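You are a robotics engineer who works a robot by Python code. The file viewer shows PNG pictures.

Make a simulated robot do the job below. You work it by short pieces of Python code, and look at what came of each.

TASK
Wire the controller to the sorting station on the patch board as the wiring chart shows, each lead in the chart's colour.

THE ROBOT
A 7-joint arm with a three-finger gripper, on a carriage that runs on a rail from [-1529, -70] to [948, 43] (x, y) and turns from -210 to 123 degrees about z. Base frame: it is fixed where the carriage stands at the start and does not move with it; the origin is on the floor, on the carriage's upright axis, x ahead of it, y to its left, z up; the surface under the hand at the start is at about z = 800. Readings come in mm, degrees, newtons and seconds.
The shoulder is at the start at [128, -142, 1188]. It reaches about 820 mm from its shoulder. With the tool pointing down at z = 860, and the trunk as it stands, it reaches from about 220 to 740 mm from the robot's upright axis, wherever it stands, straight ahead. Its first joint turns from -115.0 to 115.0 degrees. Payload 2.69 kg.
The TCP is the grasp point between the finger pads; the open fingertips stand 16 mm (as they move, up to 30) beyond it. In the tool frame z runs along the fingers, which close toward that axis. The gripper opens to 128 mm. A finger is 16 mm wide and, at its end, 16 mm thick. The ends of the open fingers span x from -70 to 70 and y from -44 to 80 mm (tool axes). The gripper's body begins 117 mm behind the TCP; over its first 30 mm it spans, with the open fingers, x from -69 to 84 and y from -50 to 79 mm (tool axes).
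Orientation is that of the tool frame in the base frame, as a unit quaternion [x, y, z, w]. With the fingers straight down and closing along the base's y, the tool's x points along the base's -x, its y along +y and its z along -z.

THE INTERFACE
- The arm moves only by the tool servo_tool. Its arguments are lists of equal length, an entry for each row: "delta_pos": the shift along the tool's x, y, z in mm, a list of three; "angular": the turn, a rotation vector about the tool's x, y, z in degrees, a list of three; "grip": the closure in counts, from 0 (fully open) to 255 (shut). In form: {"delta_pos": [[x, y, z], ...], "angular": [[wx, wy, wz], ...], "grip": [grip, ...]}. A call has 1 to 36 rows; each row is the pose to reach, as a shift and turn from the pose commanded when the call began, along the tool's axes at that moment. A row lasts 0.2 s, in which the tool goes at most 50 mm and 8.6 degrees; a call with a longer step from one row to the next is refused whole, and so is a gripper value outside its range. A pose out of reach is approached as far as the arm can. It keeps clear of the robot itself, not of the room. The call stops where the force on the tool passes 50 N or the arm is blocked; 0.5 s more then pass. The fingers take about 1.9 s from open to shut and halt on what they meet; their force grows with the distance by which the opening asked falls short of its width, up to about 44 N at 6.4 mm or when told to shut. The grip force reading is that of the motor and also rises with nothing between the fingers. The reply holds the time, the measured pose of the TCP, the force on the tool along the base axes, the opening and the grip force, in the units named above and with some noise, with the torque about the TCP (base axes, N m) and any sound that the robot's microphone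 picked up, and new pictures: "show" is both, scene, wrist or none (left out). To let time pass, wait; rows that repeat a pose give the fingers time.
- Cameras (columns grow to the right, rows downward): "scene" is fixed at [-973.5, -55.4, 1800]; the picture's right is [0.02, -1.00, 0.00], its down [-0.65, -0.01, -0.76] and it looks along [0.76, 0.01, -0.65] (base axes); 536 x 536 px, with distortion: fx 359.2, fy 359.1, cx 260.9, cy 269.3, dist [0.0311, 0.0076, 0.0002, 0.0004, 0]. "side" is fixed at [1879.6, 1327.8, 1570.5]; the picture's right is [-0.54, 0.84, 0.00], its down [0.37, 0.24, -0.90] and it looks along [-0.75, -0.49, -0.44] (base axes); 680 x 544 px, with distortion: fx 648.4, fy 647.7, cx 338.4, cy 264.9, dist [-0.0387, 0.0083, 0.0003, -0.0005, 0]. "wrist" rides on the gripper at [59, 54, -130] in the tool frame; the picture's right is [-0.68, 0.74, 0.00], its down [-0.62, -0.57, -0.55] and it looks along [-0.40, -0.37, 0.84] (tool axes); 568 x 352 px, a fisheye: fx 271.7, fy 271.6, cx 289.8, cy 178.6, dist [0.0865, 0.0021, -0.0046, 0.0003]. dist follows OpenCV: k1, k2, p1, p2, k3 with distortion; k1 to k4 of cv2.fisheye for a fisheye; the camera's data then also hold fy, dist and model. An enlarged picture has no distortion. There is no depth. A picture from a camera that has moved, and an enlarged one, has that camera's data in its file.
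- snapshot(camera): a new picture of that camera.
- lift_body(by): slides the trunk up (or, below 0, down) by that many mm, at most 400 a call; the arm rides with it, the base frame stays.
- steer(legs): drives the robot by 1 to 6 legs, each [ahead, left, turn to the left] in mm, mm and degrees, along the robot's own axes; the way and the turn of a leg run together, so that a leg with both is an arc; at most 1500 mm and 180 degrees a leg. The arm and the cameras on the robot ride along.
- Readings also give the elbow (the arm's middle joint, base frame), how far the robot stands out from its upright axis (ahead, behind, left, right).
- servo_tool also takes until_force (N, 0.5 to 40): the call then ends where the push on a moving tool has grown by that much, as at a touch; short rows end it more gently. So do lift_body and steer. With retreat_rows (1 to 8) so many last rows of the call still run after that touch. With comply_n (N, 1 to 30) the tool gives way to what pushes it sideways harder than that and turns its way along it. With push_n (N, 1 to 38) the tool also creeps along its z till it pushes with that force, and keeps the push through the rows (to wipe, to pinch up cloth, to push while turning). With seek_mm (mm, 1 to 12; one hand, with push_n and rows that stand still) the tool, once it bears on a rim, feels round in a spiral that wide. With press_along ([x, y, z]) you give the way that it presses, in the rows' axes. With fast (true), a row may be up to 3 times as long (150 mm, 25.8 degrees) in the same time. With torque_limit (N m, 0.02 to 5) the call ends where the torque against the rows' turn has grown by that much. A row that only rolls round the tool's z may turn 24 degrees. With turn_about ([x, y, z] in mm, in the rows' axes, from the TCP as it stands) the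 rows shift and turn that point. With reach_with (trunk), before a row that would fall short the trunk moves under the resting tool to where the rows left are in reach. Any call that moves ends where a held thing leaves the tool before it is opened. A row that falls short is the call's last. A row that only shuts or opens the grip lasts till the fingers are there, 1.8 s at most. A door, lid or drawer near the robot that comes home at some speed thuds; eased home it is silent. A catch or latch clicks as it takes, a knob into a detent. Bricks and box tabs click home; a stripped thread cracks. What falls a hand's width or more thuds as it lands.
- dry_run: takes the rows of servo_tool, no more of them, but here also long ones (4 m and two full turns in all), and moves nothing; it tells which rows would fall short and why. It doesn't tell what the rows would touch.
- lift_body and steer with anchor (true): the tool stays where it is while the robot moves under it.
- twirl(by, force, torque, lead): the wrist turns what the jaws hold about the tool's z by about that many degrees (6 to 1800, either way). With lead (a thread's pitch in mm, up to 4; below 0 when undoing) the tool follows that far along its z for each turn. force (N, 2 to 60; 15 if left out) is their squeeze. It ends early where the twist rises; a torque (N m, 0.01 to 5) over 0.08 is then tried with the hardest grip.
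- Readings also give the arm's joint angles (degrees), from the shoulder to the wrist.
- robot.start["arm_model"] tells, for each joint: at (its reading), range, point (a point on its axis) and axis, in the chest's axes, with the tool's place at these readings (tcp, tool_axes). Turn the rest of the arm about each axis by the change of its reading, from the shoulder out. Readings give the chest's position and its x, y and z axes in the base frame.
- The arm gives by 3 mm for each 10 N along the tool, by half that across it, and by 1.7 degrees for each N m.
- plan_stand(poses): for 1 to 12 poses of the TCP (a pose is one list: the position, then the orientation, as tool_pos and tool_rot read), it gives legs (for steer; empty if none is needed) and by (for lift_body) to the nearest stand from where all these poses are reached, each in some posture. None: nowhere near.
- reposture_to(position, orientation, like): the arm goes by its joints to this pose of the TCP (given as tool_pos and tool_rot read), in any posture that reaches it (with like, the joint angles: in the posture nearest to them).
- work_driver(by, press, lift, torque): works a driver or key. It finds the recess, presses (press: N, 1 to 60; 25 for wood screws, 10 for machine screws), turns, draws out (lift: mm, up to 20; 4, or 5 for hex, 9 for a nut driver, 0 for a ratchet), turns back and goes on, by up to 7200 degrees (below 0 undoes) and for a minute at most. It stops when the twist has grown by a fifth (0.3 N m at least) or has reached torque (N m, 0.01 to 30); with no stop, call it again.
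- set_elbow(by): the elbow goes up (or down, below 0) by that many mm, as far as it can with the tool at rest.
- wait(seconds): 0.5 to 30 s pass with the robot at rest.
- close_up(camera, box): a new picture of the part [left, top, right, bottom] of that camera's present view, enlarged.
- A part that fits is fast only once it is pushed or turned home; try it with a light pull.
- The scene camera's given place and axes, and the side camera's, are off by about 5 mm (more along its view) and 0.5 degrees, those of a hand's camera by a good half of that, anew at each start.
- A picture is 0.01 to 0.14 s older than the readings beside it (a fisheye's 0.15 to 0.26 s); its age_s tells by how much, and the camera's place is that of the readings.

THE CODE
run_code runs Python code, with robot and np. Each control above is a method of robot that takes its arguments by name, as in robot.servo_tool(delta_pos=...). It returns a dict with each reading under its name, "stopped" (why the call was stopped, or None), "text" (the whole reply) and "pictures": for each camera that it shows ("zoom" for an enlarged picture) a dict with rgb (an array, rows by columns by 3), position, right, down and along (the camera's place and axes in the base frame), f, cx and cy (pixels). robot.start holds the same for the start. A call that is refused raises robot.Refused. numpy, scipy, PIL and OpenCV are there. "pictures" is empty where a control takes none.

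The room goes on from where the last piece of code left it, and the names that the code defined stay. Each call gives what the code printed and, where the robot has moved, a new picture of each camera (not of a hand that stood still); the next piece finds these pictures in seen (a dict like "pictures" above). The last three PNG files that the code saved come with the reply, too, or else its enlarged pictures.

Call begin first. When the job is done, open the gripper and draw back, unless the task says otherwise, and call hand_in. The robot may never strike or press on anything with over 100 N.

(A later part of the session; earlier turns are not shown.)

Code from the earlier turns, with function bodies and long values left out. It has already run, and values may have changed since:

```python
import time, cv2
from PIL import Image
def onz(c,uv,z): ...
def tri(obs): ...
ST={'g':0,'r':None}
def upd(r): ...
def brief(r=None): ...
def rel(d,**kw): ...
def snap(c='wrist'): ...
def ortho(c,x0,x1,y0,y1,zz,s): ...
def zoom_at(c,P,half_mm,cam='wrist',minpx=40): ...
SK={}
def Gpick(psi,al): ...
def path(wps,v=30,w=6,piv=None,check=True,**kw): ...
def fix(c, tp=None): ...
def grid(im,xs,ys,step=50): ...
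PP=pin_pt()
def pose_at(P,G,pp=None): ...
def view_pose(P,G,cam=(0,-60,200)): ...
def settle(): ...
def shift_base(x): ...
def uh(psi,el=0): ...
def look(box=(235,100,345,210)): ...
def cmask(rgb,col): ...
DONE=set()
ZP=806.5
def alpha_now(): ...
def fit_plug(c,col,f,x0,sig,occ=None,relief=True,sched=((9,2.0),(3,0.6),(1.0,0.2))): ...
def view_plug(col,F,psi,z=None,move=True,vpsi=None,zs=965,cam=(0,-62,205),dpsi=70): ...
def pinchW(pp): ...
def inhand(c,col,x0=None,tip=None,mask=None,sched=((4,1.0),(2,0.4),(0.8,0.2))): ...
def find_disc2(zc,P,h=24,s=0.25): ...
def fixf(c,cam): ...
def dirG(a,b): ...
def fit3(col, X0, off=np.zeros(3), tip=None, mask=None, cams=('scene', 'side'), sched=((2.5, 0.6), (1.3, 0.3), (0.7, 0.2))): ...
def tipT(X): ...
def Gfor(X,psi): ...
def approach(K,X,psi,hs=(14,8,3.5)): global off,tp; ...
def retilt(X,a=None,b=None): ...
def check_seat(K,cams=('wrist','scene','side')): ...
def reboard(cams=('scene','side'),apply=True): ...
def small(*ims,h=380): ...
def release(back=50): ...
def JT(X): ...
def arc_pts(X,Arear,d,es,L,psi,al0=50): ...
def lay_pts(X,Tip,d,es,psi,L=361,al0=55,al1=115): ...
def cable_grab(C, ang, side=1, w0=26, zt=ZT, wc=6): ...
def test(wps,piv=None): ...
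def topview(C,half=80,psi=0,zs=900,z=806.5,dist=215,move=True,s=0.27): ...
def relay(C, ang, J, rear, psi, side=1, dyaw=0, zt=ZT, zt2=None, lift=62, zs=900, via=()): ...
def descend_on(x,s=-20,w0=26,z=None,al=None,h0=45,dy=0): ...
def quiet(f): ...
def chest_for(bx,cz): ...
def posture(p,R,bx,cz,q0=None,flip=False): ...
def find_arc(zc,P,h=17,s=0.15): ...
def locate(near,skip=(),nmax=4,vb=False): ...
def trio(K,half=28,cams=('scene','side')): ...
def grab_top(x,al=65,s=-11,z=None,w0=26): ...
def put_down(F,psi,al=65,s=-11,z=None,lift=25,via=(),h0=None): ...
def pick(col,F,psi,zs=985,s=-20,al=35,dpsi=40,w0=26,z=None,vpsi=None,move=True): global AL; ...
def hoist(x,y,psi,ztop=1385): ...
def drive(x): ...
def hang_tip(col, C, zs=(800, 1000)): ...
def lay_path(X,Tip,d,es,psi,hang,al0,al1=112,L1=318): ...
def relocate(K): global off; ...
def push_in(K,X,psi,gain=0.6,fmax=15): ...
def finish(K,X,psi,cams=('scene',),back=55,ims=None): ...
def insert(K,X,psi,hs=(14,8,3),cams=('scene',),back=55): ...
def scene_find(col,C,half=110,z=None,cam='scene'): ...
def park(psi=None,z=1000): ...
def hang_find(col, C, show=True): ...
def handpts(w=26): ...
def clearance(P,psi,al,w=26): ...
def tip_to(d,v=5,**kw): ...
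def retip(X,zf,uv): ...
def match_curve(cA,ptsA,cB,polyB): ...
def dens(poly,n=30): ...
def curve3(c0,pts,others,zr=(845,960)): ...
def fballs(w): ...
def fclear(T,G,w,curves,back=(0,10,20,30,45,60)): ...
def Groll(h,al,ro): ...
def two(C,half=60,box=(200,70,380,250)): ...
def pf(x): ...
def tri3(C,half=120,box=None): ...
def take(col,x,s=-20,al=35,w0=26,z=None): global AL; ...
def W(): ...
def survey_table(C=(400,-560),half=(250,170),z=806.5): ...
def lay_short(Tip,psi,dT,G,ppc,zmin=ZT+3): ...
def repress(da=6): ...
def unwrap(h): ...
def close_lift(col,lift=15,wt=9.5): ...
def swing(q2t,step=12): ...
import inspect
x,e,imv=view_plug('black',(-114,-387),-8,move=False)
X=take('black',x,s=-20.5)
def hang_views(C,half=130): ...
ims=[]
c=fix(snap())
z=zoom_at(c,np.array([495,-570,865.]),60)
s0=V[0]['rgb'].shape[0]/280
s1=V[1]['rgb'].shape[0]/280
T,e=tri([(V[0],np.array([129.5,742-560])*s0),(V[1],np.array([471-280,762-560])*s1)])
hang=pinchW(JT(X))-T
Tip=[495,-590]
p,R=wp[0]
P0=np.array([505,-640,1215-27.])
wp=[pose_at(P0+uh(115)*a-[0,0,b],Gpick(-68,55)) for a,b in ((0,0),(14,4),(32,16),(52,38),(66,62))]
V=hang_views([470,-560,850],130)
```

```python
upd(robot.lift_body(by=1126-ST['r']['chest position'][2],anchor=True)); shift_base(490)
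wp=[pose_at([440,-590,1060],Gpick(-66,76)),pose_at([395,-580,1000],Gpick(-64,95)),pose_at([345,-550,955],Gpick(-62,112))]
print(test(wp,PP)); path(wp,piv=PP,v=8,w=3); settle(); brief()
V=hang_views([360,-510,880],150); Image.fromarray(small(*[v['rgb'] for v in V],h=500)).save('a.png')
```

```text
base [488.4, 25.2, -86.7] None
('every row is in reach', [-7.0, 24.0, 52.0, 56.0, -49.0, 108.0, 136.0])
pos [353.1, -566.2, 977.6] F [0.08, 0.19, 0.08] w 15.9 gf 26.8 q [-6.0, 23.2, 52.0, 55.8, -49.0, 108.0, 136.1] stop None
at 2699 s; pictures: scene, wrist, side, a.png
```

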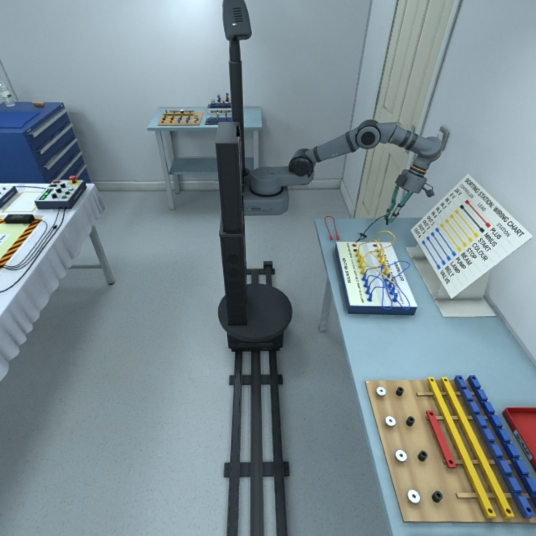

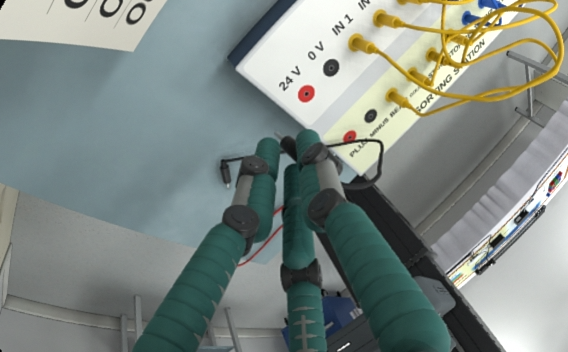

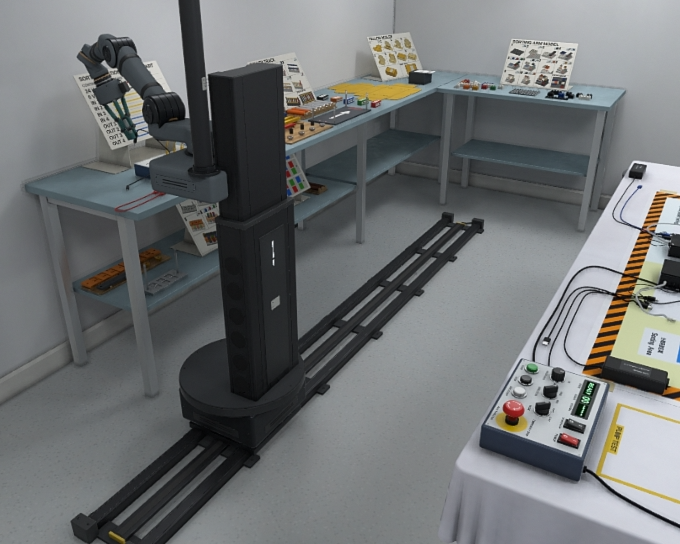

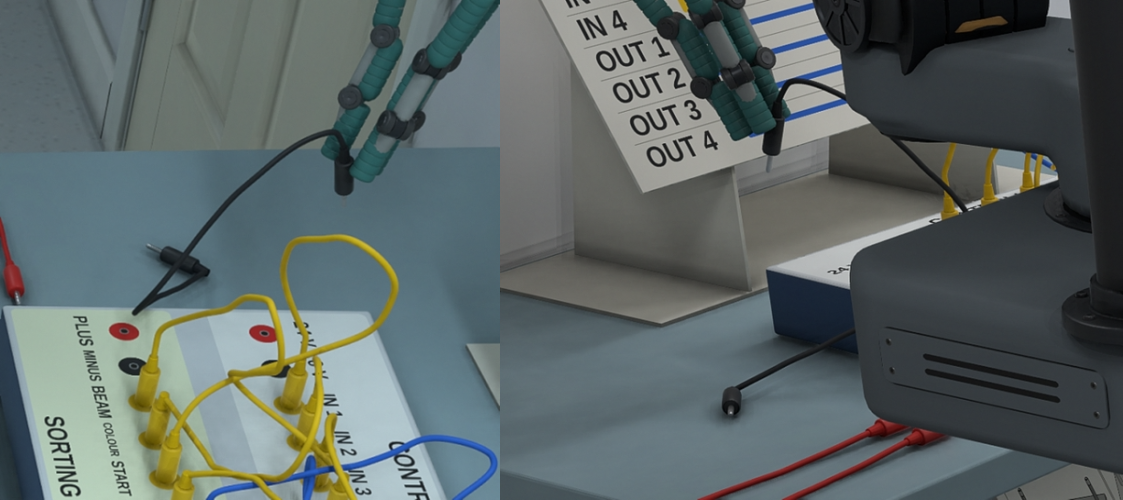

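```python
K='0V'; PSI=-62; tp=tipT(X); G=Gfor(X,PSI)
wp=[pose_at(SK[K]+[40,-10,42],G,tp),pose_at(SK[K]+[22,0,24],G,tp)]
print(test(wp,PP)); path(wp,piv=PP,v=6,w=3,until_force=4); settle(); brief()
off,n=locate(K,vb=True)
X1,im=fit3('black',X,off); print(X,X1)
V=hang_views([300,-510,890],110); Image.fromarray(im).save('a.png'); Image.fromarray(small(*[v['rgb'] for v in V],h=450)).save('b.png')
```

```text
('every row is in reach', [-2.0, 20.0, 62.0, 54.0, -58.0, 110.0, 137.0])
pos [306.4, -533.6, 929.4] F [0.49, -0.31, -0.19] w 15.9 gf 27.0 q [-2.4, 20.7, 61.5, 54.3, -57.6, 109.7, 136.6] stop None
loc [('0V', 1, np.float64(9.51)), ('24V', 1, np.float64(9.56)), ('IN1', 0.9, np.float64(9.58)), ('MINUS', 1.0, np.float64(9.51))] [-0.07 -0.37 -0.83] res 0.16
fit3 [-0.23  4.44 44.38 39.48 -0.73] [145, 19, 93] [0.21, 0.24, 0.24]
[ 0.    3.34 46.13 33.57  0.  ] [-0.23  4.44 44.38 39.48 -0.73]
at 2703 s; pictures: scene, wrist, side, a.png, b.png
```

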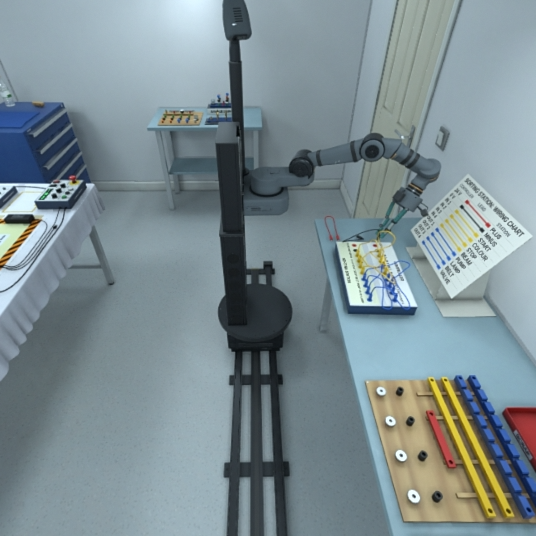

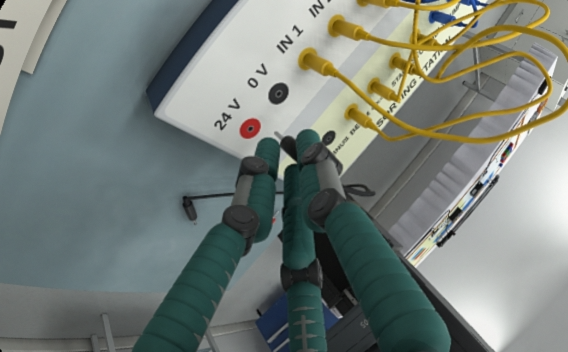

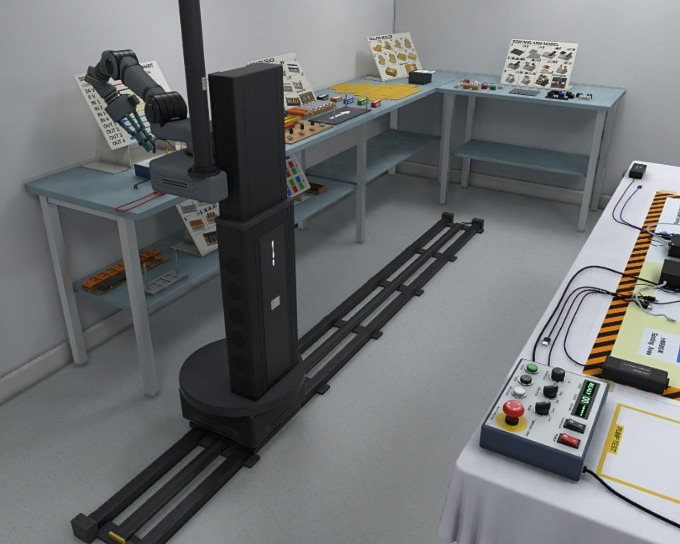

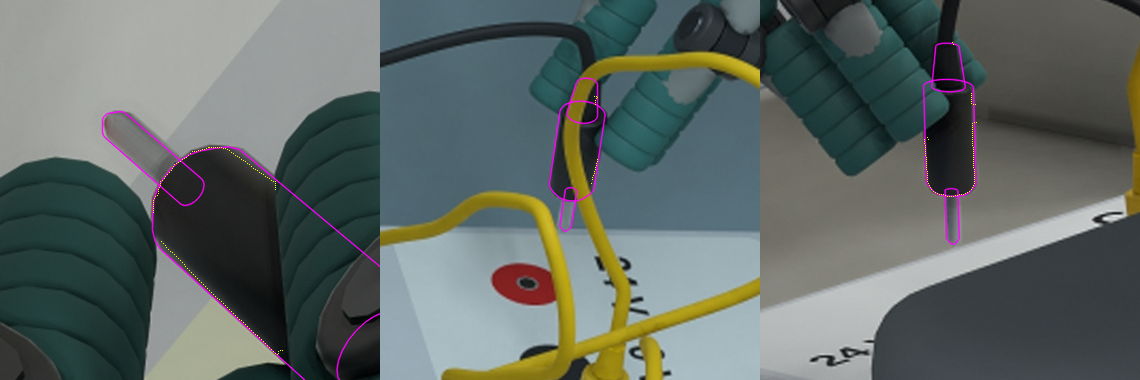

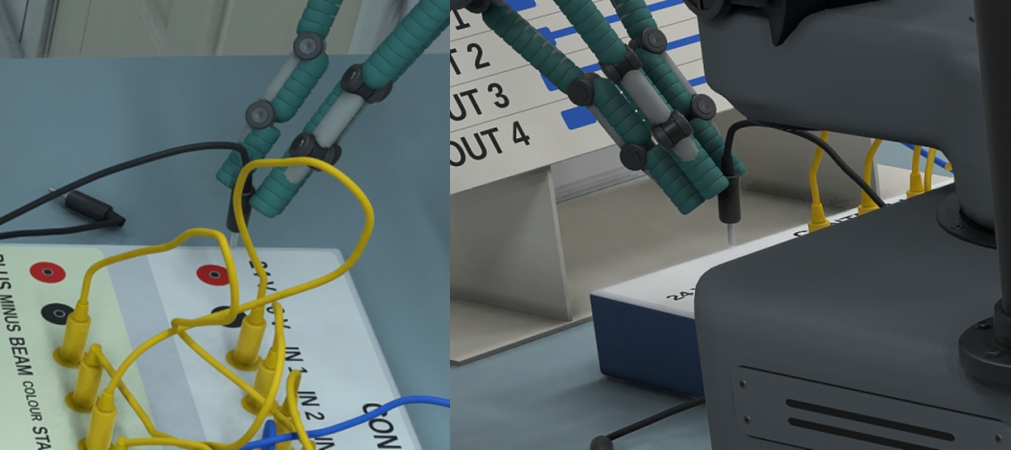

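```python
X=0.85*X1+0.15*X; tp=tipT(X); G=Gfor(X,PSI)
path([pose_at(SK[K]+off+[0,0,20],G,tp)],v=4,w=2,piv=PP,until_force=4); settle()
off,n=locate(K); X2,im=fit3('black',X,off); X=0.6*X2+0.4*X
approach(K,X,PSI,hs=(12,7,2.5))
Image.fromarray(np.vstack([im,trio(K)]) if False else im).save('a.png'); Image.fromarray(trio(K)).save('b.png')
```

```text
fit3 [-0.38  4.38 44.21 38.19  0.59] [145, 48, 89] [0.25, 0.23, 0.2]
h 12 [-0.73 -0.2  12.41] 4 [0.18, 0.33, 0.29]
h 7 [0.86 0.27 7.05] 4 [0.41, 0.48, -0.17]
h 2.5 [-0.87 -0.2   1.8 ] 4 [-0.21, 0.39, -0.39]
at 2709 s; pictures: scene, wrist, side, a.png, b.png
```

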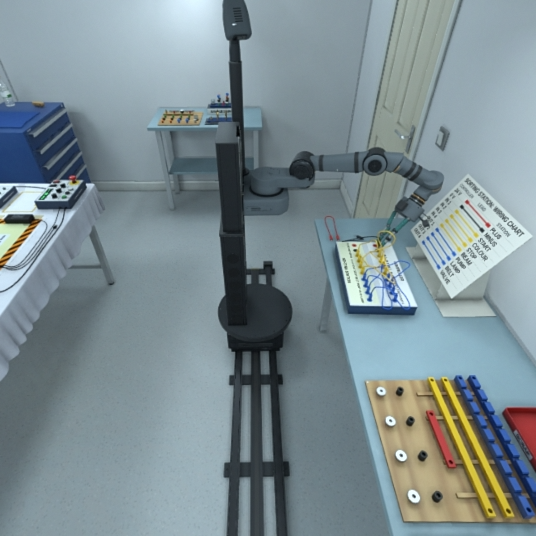

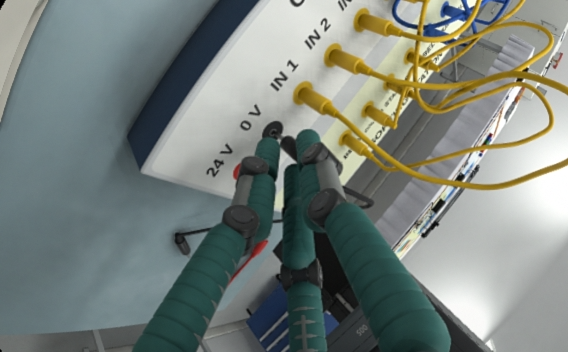

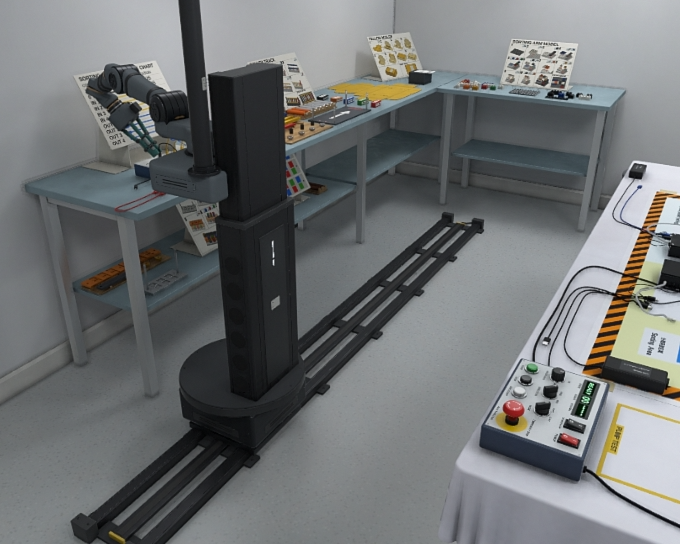

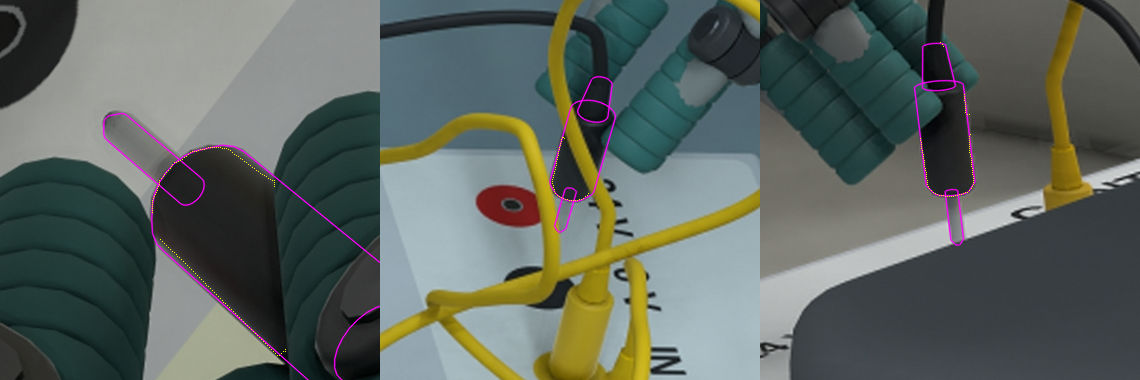

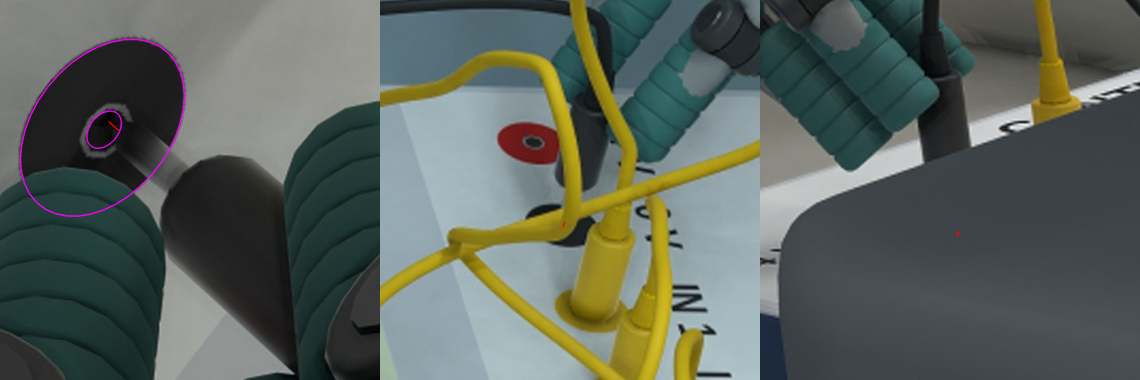

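```python
ok=push_in(K,X,PSI); print(ok); brief()
Image.fromarray(trio(K)).save('a.png')
```

```text
entry [-0.61  0.84 -3.39] [-2.34, -1.2, 2.86]
push [ -0.58   0.57 -13.54] 4 stopped True [-1.07, -0.68, 2.94] 15.9
True
pos [284.1, -535.9, 886.8] F [-1.07, -0.68, 2.94] w 15.9 gf 27.1 q [4.0, 13.0, 73.7, 41.9, -64.1, 116.4, 134.0] stop None
at 2716 s; pictures: scene, wrist, side, a.png
```

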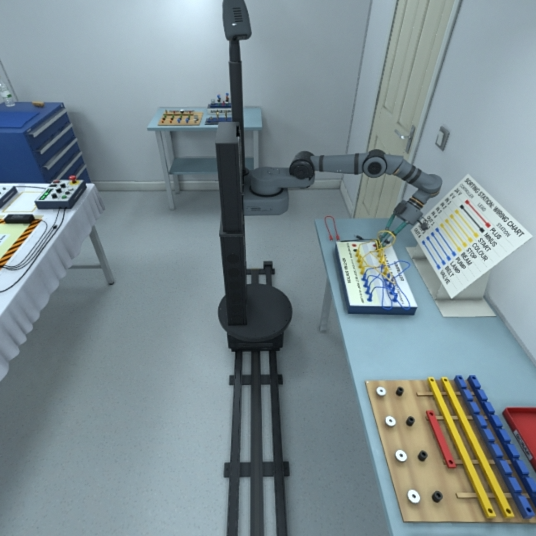

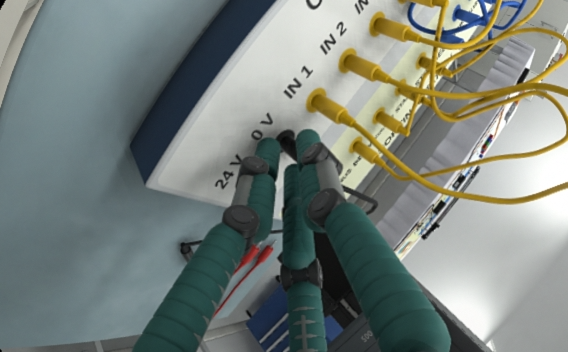

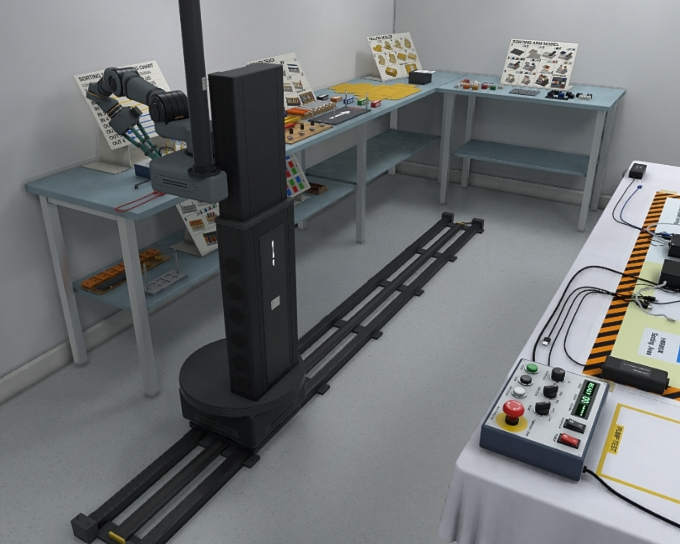

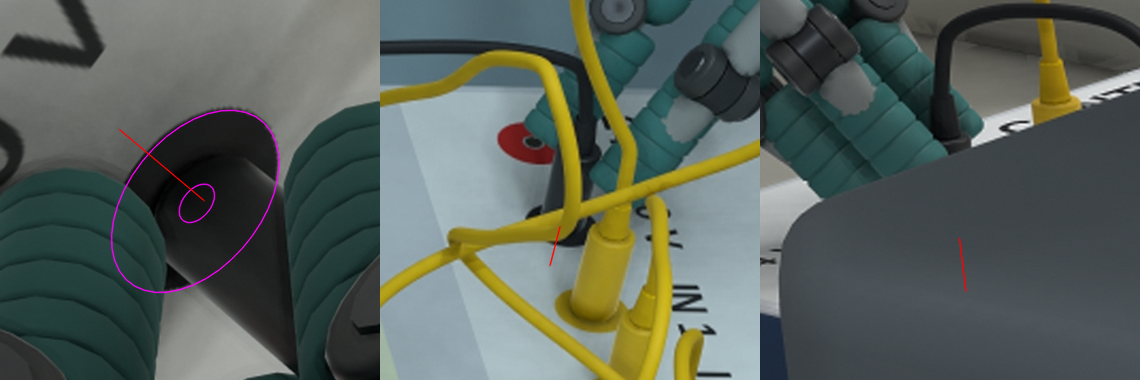

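```python
repress(5)
release(40); DONE.add(K)
Image.fromarray(check_seat(K)).save('a.png'); brief()
```

```text
pos [282.8, -534.3, 888.1] F [-2.76, -0.13, 0.86] w 15.9 gf 26.8 q [-1.8, 22.2, 67.5, 51.7, -56.4, 104.3, 139.2] stop None
pinch before [ 0.34 -0.   20.19] after [ 0.32  0.06 20.42] True
pos [282.9, -534.5, 887.9] F [-1.33, -0.83, 3.17] w 15.9 gf 27.3 q [-1.4, 21.6, 67.8, 51.1, -56.8, 105.0, 138.9] stop None
pos [294.9, -551.0, 932.2] F [0.01, -0.09, 0.23] w 26.5 gf 0.3 q [3.1, 14.4, 65.7, 44.4, -61.4, 117.4, 131.4] stop None
at 2725 s; pictures: scene, wrist, side, a.png
```

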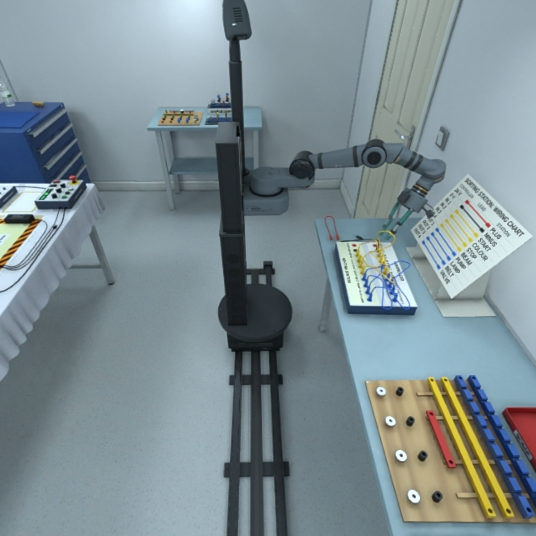

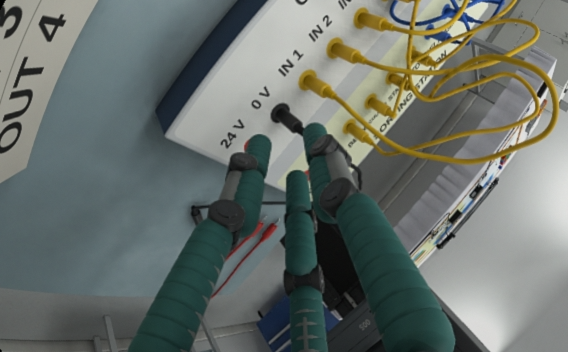

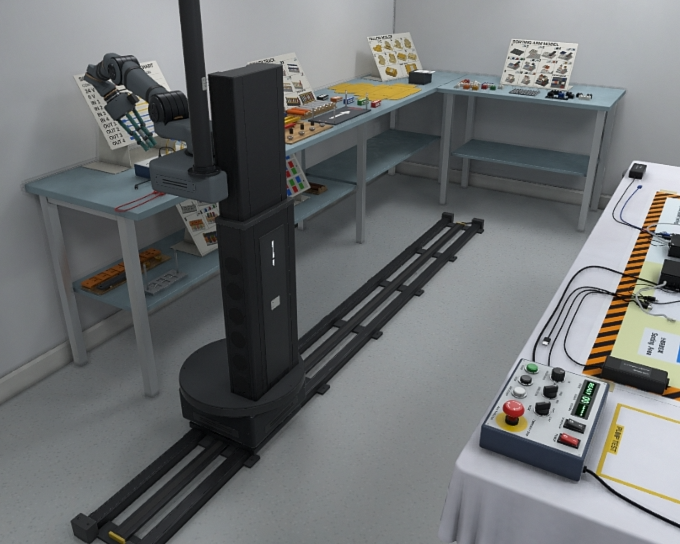

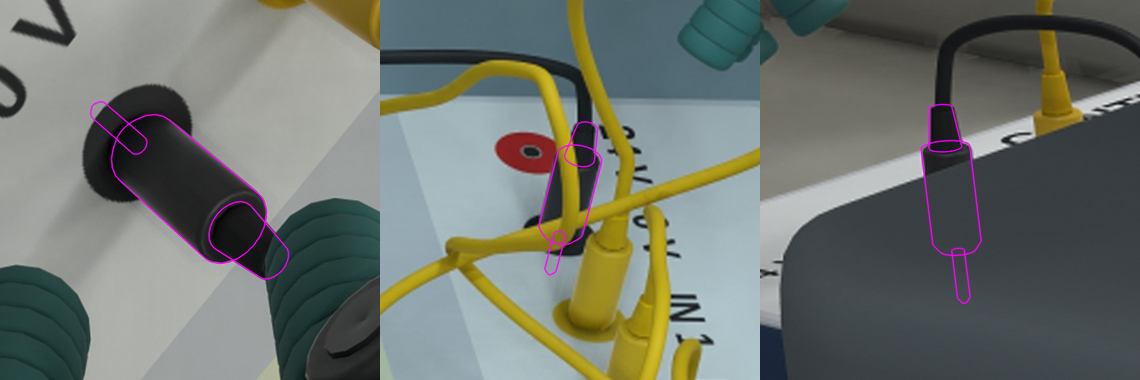

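```python
path([pose_at([330,-555,960],Gpick(-62,110)),pose_at([400,-540,1000],Gpick(-50,90))],piv=PP,v=12,w=4)
p,R=view_pose(np.array([400,-460,820.]),Gpick(-40,80),(0,-62,330)); print(p)
path([(p,R)],piv=PP,v=15,w=4); settle(); brief()
c=fix(snap()); im=ortho(c,220,620,-620,-300,806.5,2.2); Image.fromarray(im).save('a.png')
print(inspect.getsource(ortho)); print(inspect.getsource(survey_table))
```

```text
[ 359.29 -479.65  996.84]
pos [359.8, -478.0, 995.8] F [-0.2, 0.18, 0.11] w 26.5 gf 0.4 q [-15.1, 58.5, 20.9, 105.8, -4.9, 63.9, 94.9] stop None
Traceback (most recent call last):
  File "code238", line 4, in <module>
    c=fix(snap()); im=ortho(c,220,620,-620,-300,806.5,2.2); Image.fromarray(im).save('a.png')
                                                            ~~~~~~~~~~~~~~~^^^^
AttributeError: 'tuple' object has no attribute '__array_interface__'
at 2730 s; pictures: scene, wrist, side
```

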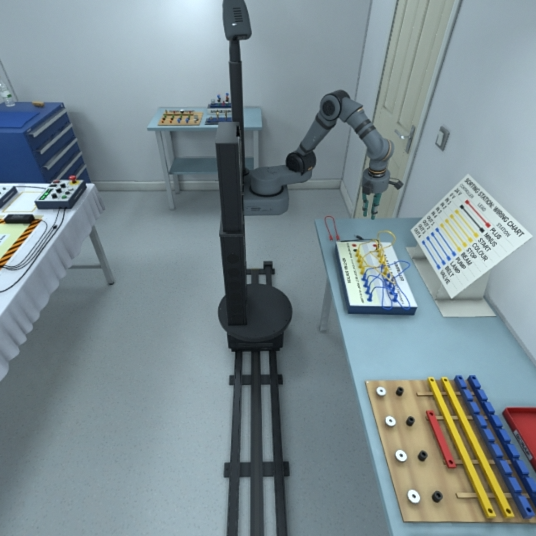

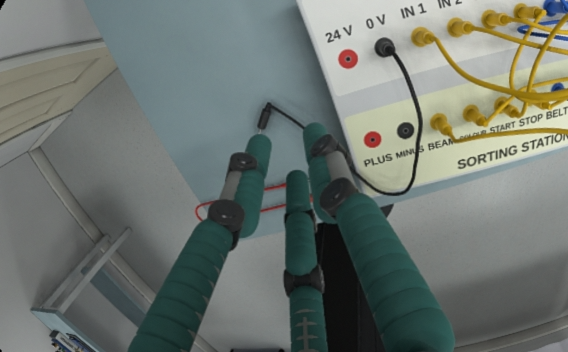

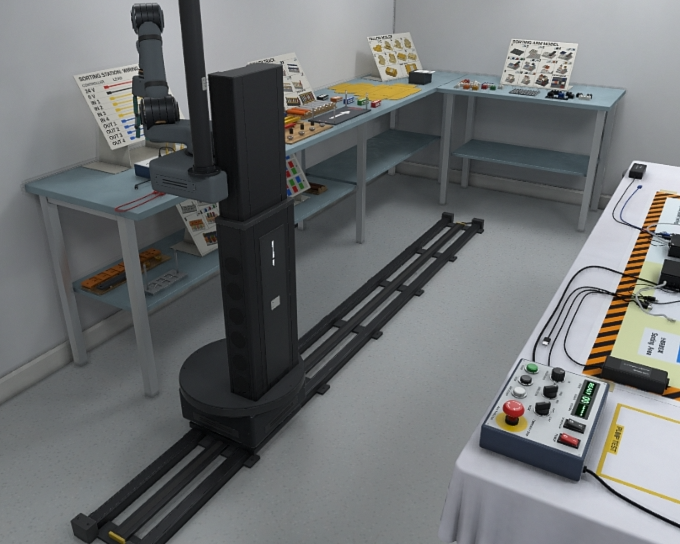

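```python
c=fix(snap())
a,b=onz(c,np.array([268,104.]),ZP),onz(c,np.array([261,131.]),ZP); print(a,b,np.degrees(np.arctan2(*(b-a)[[1,0]])))
r=ortho(c,220,620,-620,-300,806.5,2.2); Image.fromarray(grid(*r) if len(r)==3 else r[0]).save('a.png')
V=hang_views([350,-450,860],130); Image.fromarray(small(*[v['rgb'] for v in V],h=450)).save('b.png')
```

```text
[ 419.38 -491.95  806.5 ] [ 443.1  -461.94  806.5 ] 51.6881064139507
at 2730 s; pictures: a.png, b.png
```

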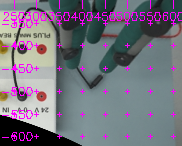

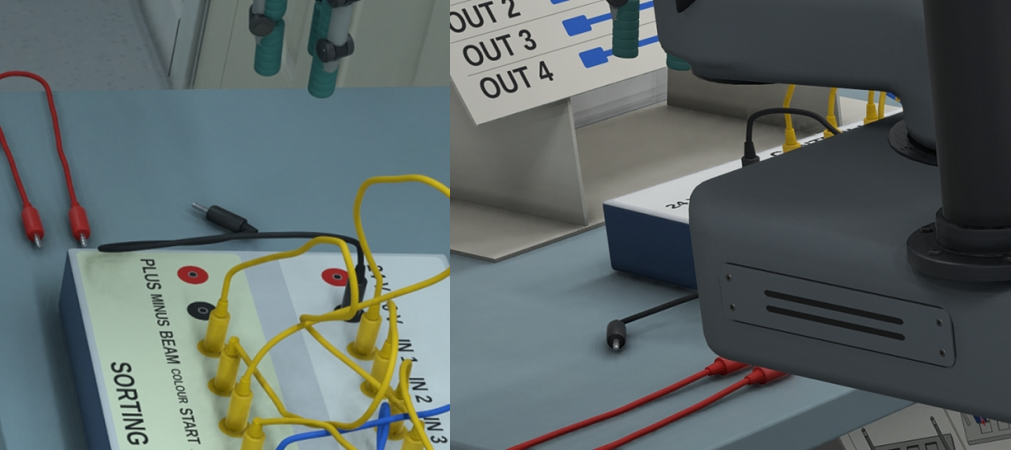

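```python
for P,psi,al in (([435,-474,806],48,65),([480,-500,830],0,65),([510,-540,806],-45,65),([505,-535,806],-45,35),([505,-535,806],-60,35),([505,-535,806],-30,35)):
    p,R=pose_at(P,Gpick(psi,al)); o=[]
    for bx in (300,400,500,600,700,800):
        s,q,e=posture(p,R,bx,1125); o.append((bx,round(s)))
    print(P,psi,al,o,clearance(P,psi,al))
for psi in (30,50,70,85,100):
    p,R=pose_at(SK['MINUS']+[0,0,-13],Gfor(X,psi),tp); o=[]
    for bx in (500,600,700,800,900):
        s,q,e=posture(p,R,bx,1125); o.append((bx,round(s),np.round(q).astype(int).tolist()))
    print(psi,o,clearance(p+R.apply(PP),psi,125,16))
Image.fromarray(imv[::8,::8]).save('a.png')
```

```text
[435, -474, 806] 48 65 [(300, 40), (400, 41), (500, 49), (600, 64), (700, 44), (800, -199)] {'board': 62.1, 'plug': (71.7, '0V'), 'chart': 110.3}
[480, -500, 830] 0 65 [(300, 22), (400, 24), (500, 31), (600, 44), (700, 64), (800, 37)] {'board': 129.6, 'plug': (94.7, '0V'), 'chart': 170.6}
[510, -540, 806] -45 65 [(300, 16), (400, 19), (500, 20), (600, 26), (700, 35), (800, 49)] {'board': None, 'plug': (138.8, '0V'), 'chart': 999}
[505, -535, 806] -45 35 [(300, -16), (400, 6), (500, 17), (600, 29), (700, 47), (800, 60)] {'board': 47.0, 'plug': (68.1, '0V'), 'chart': 162.9}
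[505, -535, 806] -60 35 [(300, -312), (400, -182), (500, 4), (600, 18), (700, 33), (800, 53)] {'board': 79.7, 'plug': (80.5, '0V'), 'chart': 200.6}
[505, -535, 806] -30 35 [(300, 11), (400, 18), (500, 28), (600, 43), (700, 65), (800, 30)] {'board': 1.6, 'plug': (48.2, '0V'), 'chart': 123.8}
30 [(500, -94, [94, -109, 40, 125, -94, 44, 172]), (600, -28, [-84, 135, 54, 88, -84, 8, 119]), (700, -1, [-51, 116, 55, 83, 24, 4, 2]), (800, 7, [-23, 96, 59, 74, 32, 12, -15]), (900, 10, [10, 65, 61, 70, 29, 15, -15])] {'board': 2.5, 'plug': (20.3, 'BEAM'), 'chart': 249.3}
50 [(500, -24, [-31, 96, 35, 147, 147, 47, -163]), (600, -3144, [-112, 135, 52, 90, 98, 4, -75]), (700, 12, [-49, 123, 58, 77, 54, 25, -60]), (800, 27, [-17, 97, 61, 69, 46, 32, -60]), (900, 31, [15, 66, 64, 62, 39, 36, -55])] {'board': 2.5, 'plug': (15.1, 'BEAM'), 'chart': 254.4}
70 [(500, 8, [-56, 127, 41, 120, 99, 34, -130]), (600, 12, [-44, 122, 49, 100, 68, 37, -104]), (700, 31, [-20, 104, 54, 86, 52, 44, -94]), (800, 44, [7, 79, 59, 75, 43, 49, -87]), (900, 46, [37, 45, 65, 61, 36, 52, -77])] {'board': 2.5, 'plug': (10.8, 'BEAM'), 'chart': 258.8}
85 [(500, 12, [-43, 123, 43, 116, 69, 42, -125]), (600, 28, [-21, 107, 48, 102, 53, 48, -115]), (700, 49, [2, 86, 53, 90, 43, 54, -108]), (800, 53, [28, 58, 58, 76, 37, 58, -100]), (900, 36, [58, 22, 69, 51, 27, 66, -84])] {'board': 2.5, 'plug': (9.1, 'BEAM'), 'chart': 262.3}
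100 [(500, 26, [-25, 109, 43, 114, 50, 51, -130]), (600, 45, [-2, 89, 48, 102, 40, 57, -124]), (700, 55, [22, 64, 53, 90, 35, 62, -117]), (800, 57, [49, 32, 60, 72, 29, 67, -106]), (900, -149, [78, -4, 89, 7, 9, 95, -85])] {'board': 2.5, 'plug': (8.3, 'BEAM'), 'chart': 261.1}
at 2730 s; pictures: a.png
```

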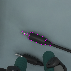

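```python
path([pose_at([420,-490,990],Gpick(0,80))],piv=PP,v=12,w=4); shift_base(640); UB=-150
x,e,imv=view_plug('black',(441,-465),50,zs=965)
Image.fromarray(imv).save('a.png'); brief()
```

```text
base [636.0, 31.5, -87.1] None
plug [ 441.99 -462.25   52.24] score 417 err 0.35 90
pos [402.3, -475.7, 877.1] F [0.34, 0.47, -0.02] w 26.5 gf 0.1 q [7.0, 34.5, 45.9, 91.4, -16.2, 61.5, 14.7] stop None
at 2740 s; pictures: scene, wrist, side, a.png
```

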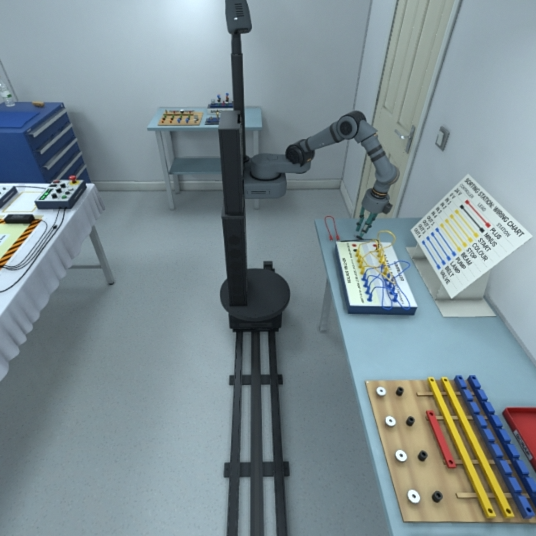

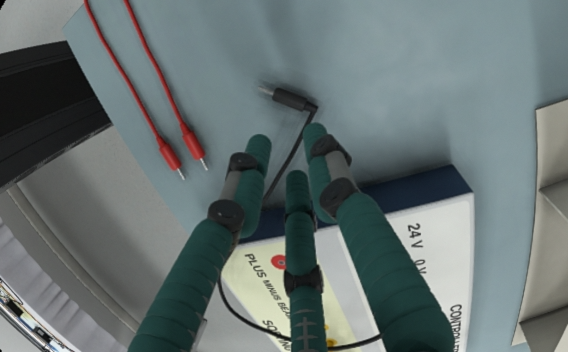

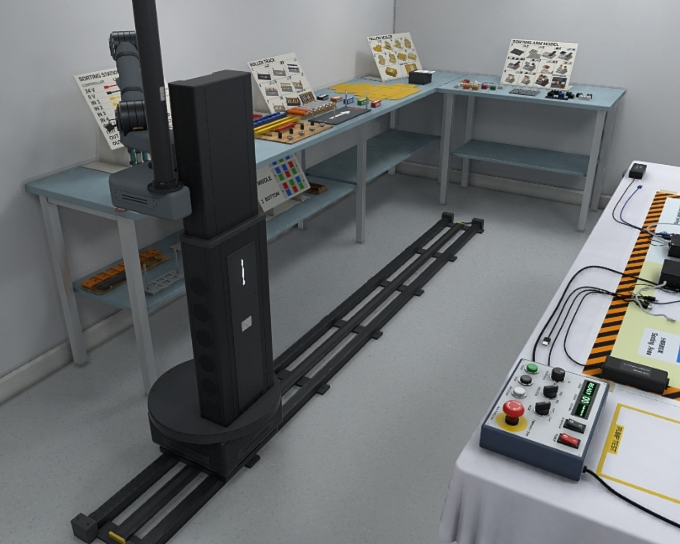

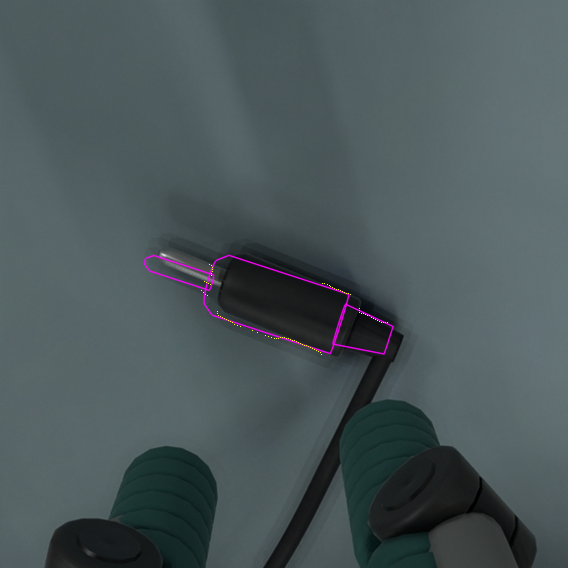

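```python
_cm=cmask; BLK=[47]
def cmask(rgb,col):
    if col!='black': return _cm(rgb,col)
    b=cv2.GaussianBlur(rgb,(0,0),1.0).astype(int); V=b.max(2); return (V<BLK[0])&((V-b.min(2))<11)
z=ST['vz']['rgb']; print(z[300,280],z[270,280],z[255,300],z[340,270],z[200,100],z[290,212])
x,e,imv=view_plug('black',(440,-464),48,move=False)
Image.fromarray(imv).save('a.png')
```

```text
[26 27 28] [17 22 22] [50 60 63] [58 69 70] [83 96 98] [46 53 56]
plug [ 441.94 -465.31   47.96] score 555 err 0.35 172
at 2740 s; pictures: a.png
```

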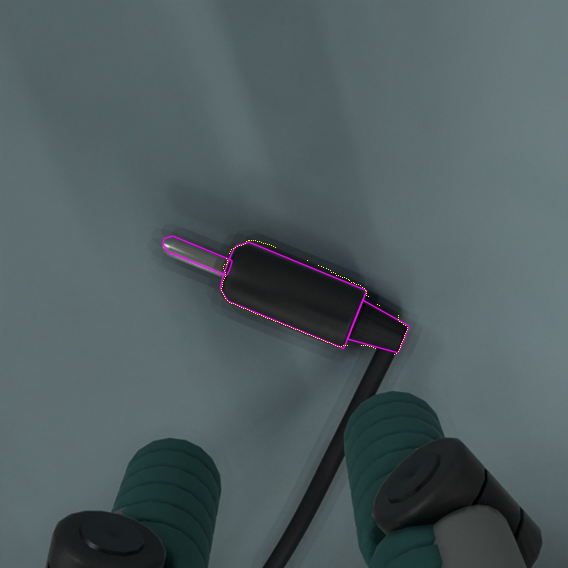

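```python
grab_top(x); im0=look()['rgb']
put_down((522,-545),-48,via=[(475,-490,832)])
brief(); Image.fromarray(im0).save('a.png')
```

```text
touch along,side,z [-0.39 -0.24 -1.53]
w 16.0 gf 14.4
pos [510.5, -534.1, 883.6] F [-0.16, -0.01, -0.03] w 26.7 gf 0.0 q [-12.5, 59.0, 40.9, 108.3, 32.7, 43.1, 76.5] stop None
at 2767 s; pictures: scene, wrist, side, a.png
```

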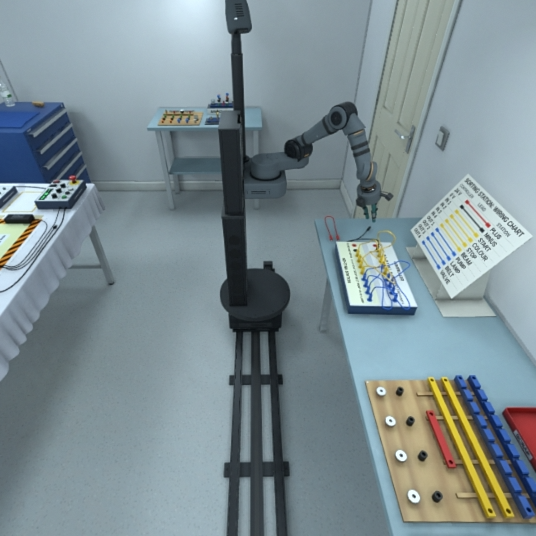

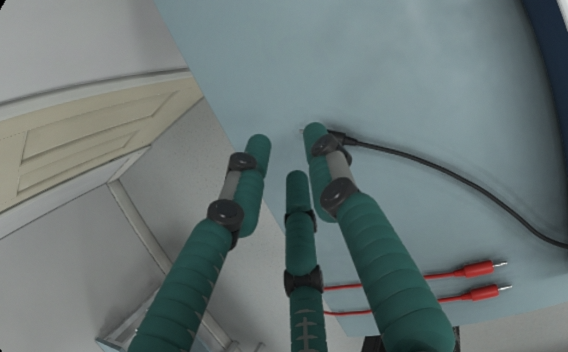

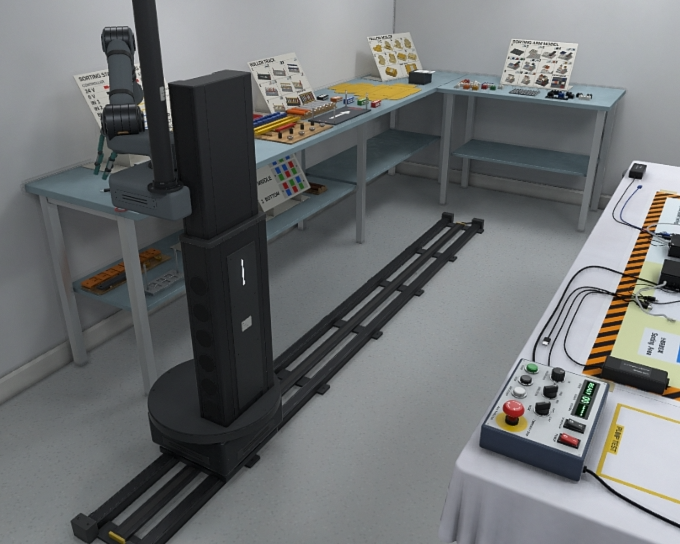

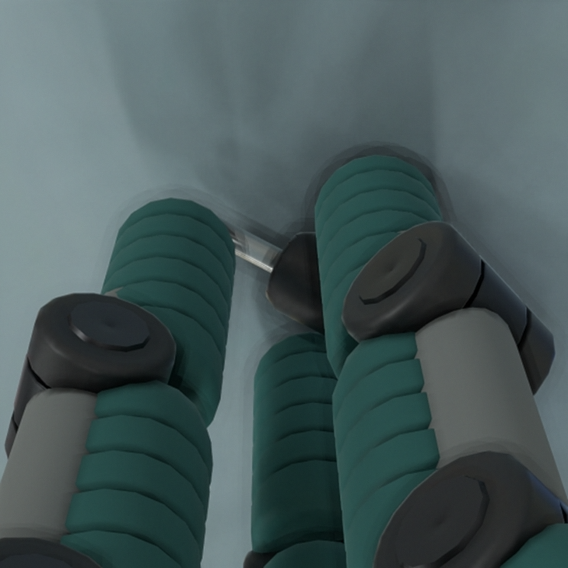

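```python
rel([0,0,30],v=10); shift_base(750)
x,e,imv=view_plug('black',(522,-545),-42,zs=900)
Image.fromarray(imv).save('a.png'); brief(); print(clearance(np.r_[x[:2],ZP]-uh(x[2])*20.5,x[2],35))
```

```text
base [750.2, 34.8, -86.9] None
plug [ 518.65 -543.75  -33.74] score 592 err 0.15 218
pos [512.5, -505.9, 878.0] F [-0.15, 0.17, -0.04] w 26.7 gf 0.1 q [-0.1, 47.4, 44.6, 94.4, 1.9, 49.1, 93.9] stop None
{'board': 5.5, 'plug': (57.1, '0V'), 'chart': 137.5}
at 2774 s; pictures: scene, wrist, side, a.png
```

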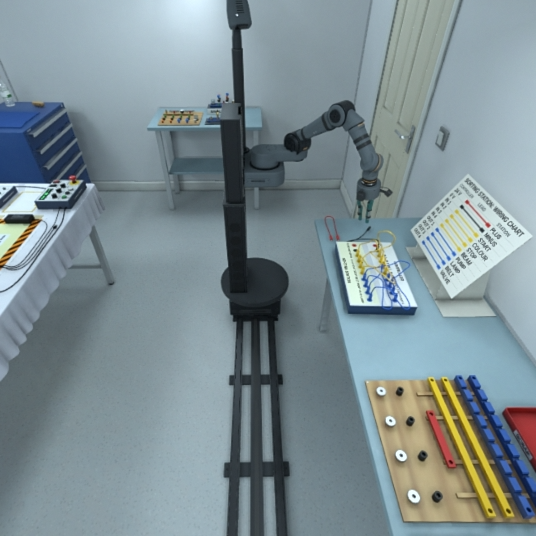

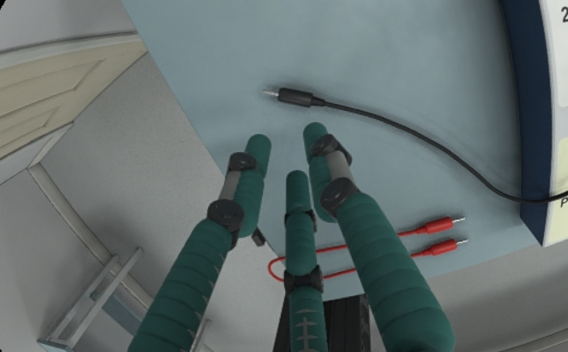

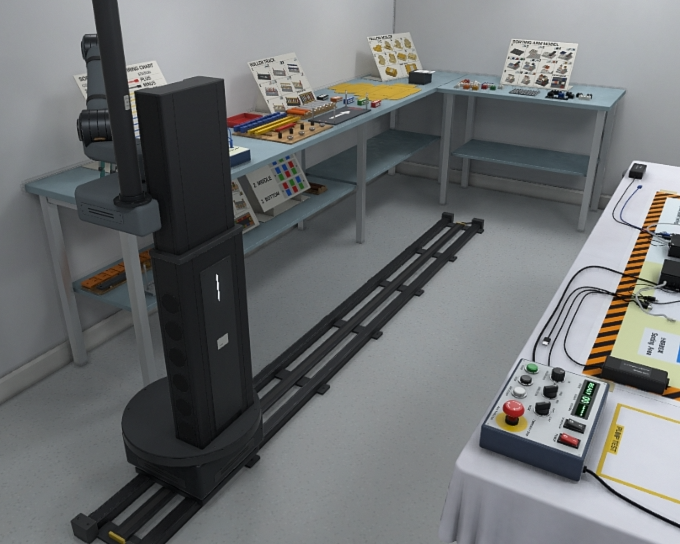

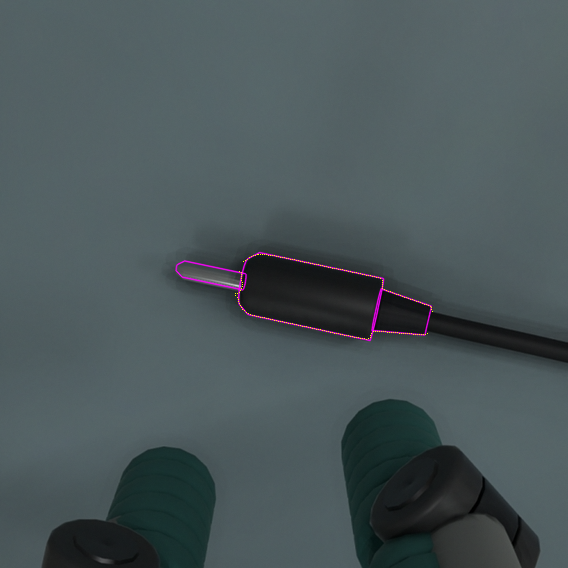

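```python
grab_top(x)
J=np.r_[x[:2],0]-36*uh(x[2]); F=J+[12,0,0]+36*uh(-66); print(F)
put_down(F[:2],-66,lift=12)
x,e,imv=view_plug('black',F[:2],-58,zs=890)
Image.fromarray(imv).save('a.png'); brief(); print(clearance(np.r_[x[:2],ZP]-uh(x[2])*20.5,x[2],35))
```

```text
touch along,side,z [ 0.98  0.1  -1.62]
w 15.9 gf 12.1
[ 515.36 -556.64    0.  ]
plug [ 517.39 -552.59  -41.09] score 565 err 0.17 218
pos [518.1, -511.4, 875.3] F [0.04, -0.25, 0.06] w 26.2 gf 0.0 q [-0.4, 46.9, 43.3, 98.2, 5.5, 42.9, 110.4] stop None
{'board': 15.8, 'plug': (67.9, '0V'), 'chart': 149.6}
at 2800 s; pictures: scene, wrist, side, a.png
```

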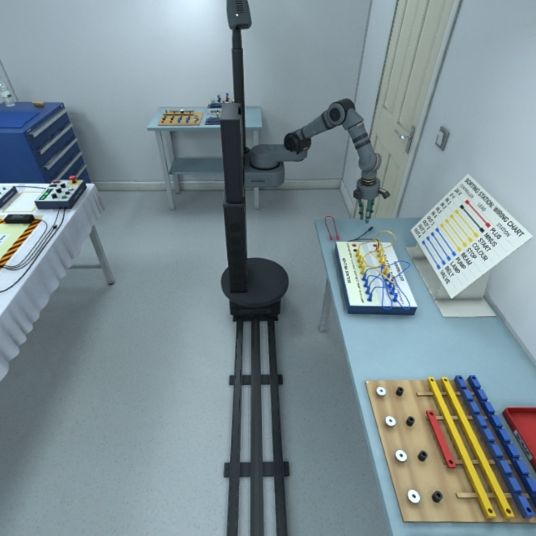

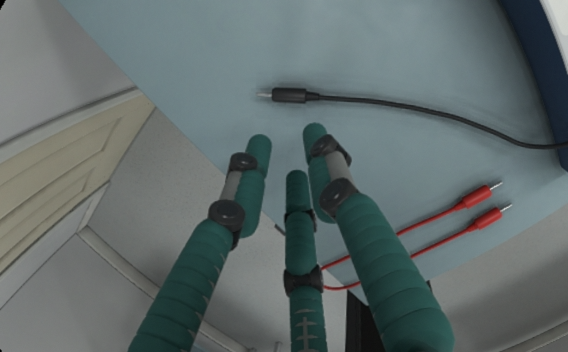

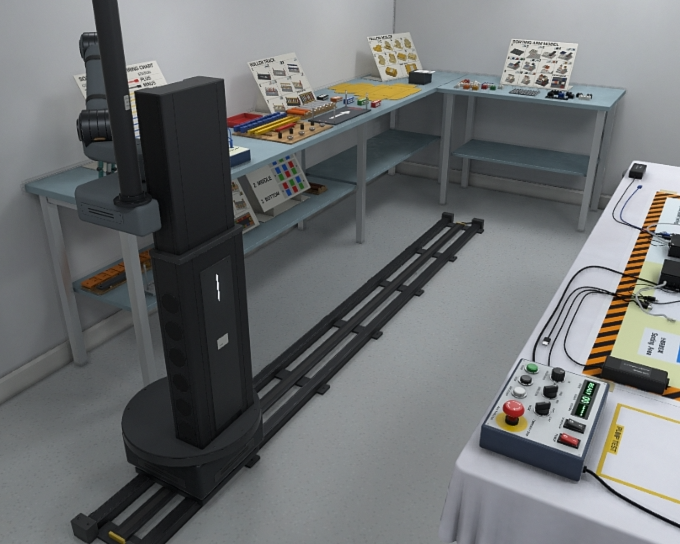

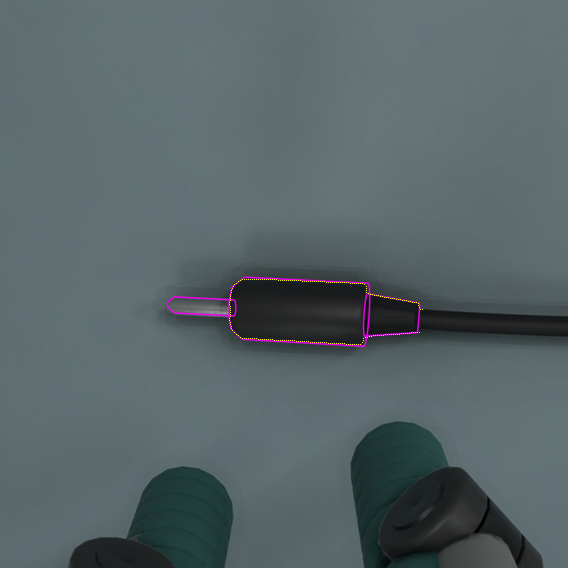

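```python
BLK[0]=60
X=take('black',x,s=-20.5)
```

```text
touch along,side,z [ 0.39  3.56 -0.45]
touch along,side,z [ 1.64  1.77 -0.09]
preload 7.45 w 16.2 16.2 gf 25.3 F [-1.58, -0.35, 2.86]
inhand [ 2.64 45.44 34.25] 0.18 pinch s 20.3 offset -1.22 w 16.2
pos [489.0, -528.2, 843.3] F [-0.09, -0.02, -0.08] w 16.2 gf 25.2 q [24.5, 40.2, 71.1, 78.0, 30.7, 83.1, 37.1] stop None
at 2823 s; pictures: scene, wrist, side, a.png
```

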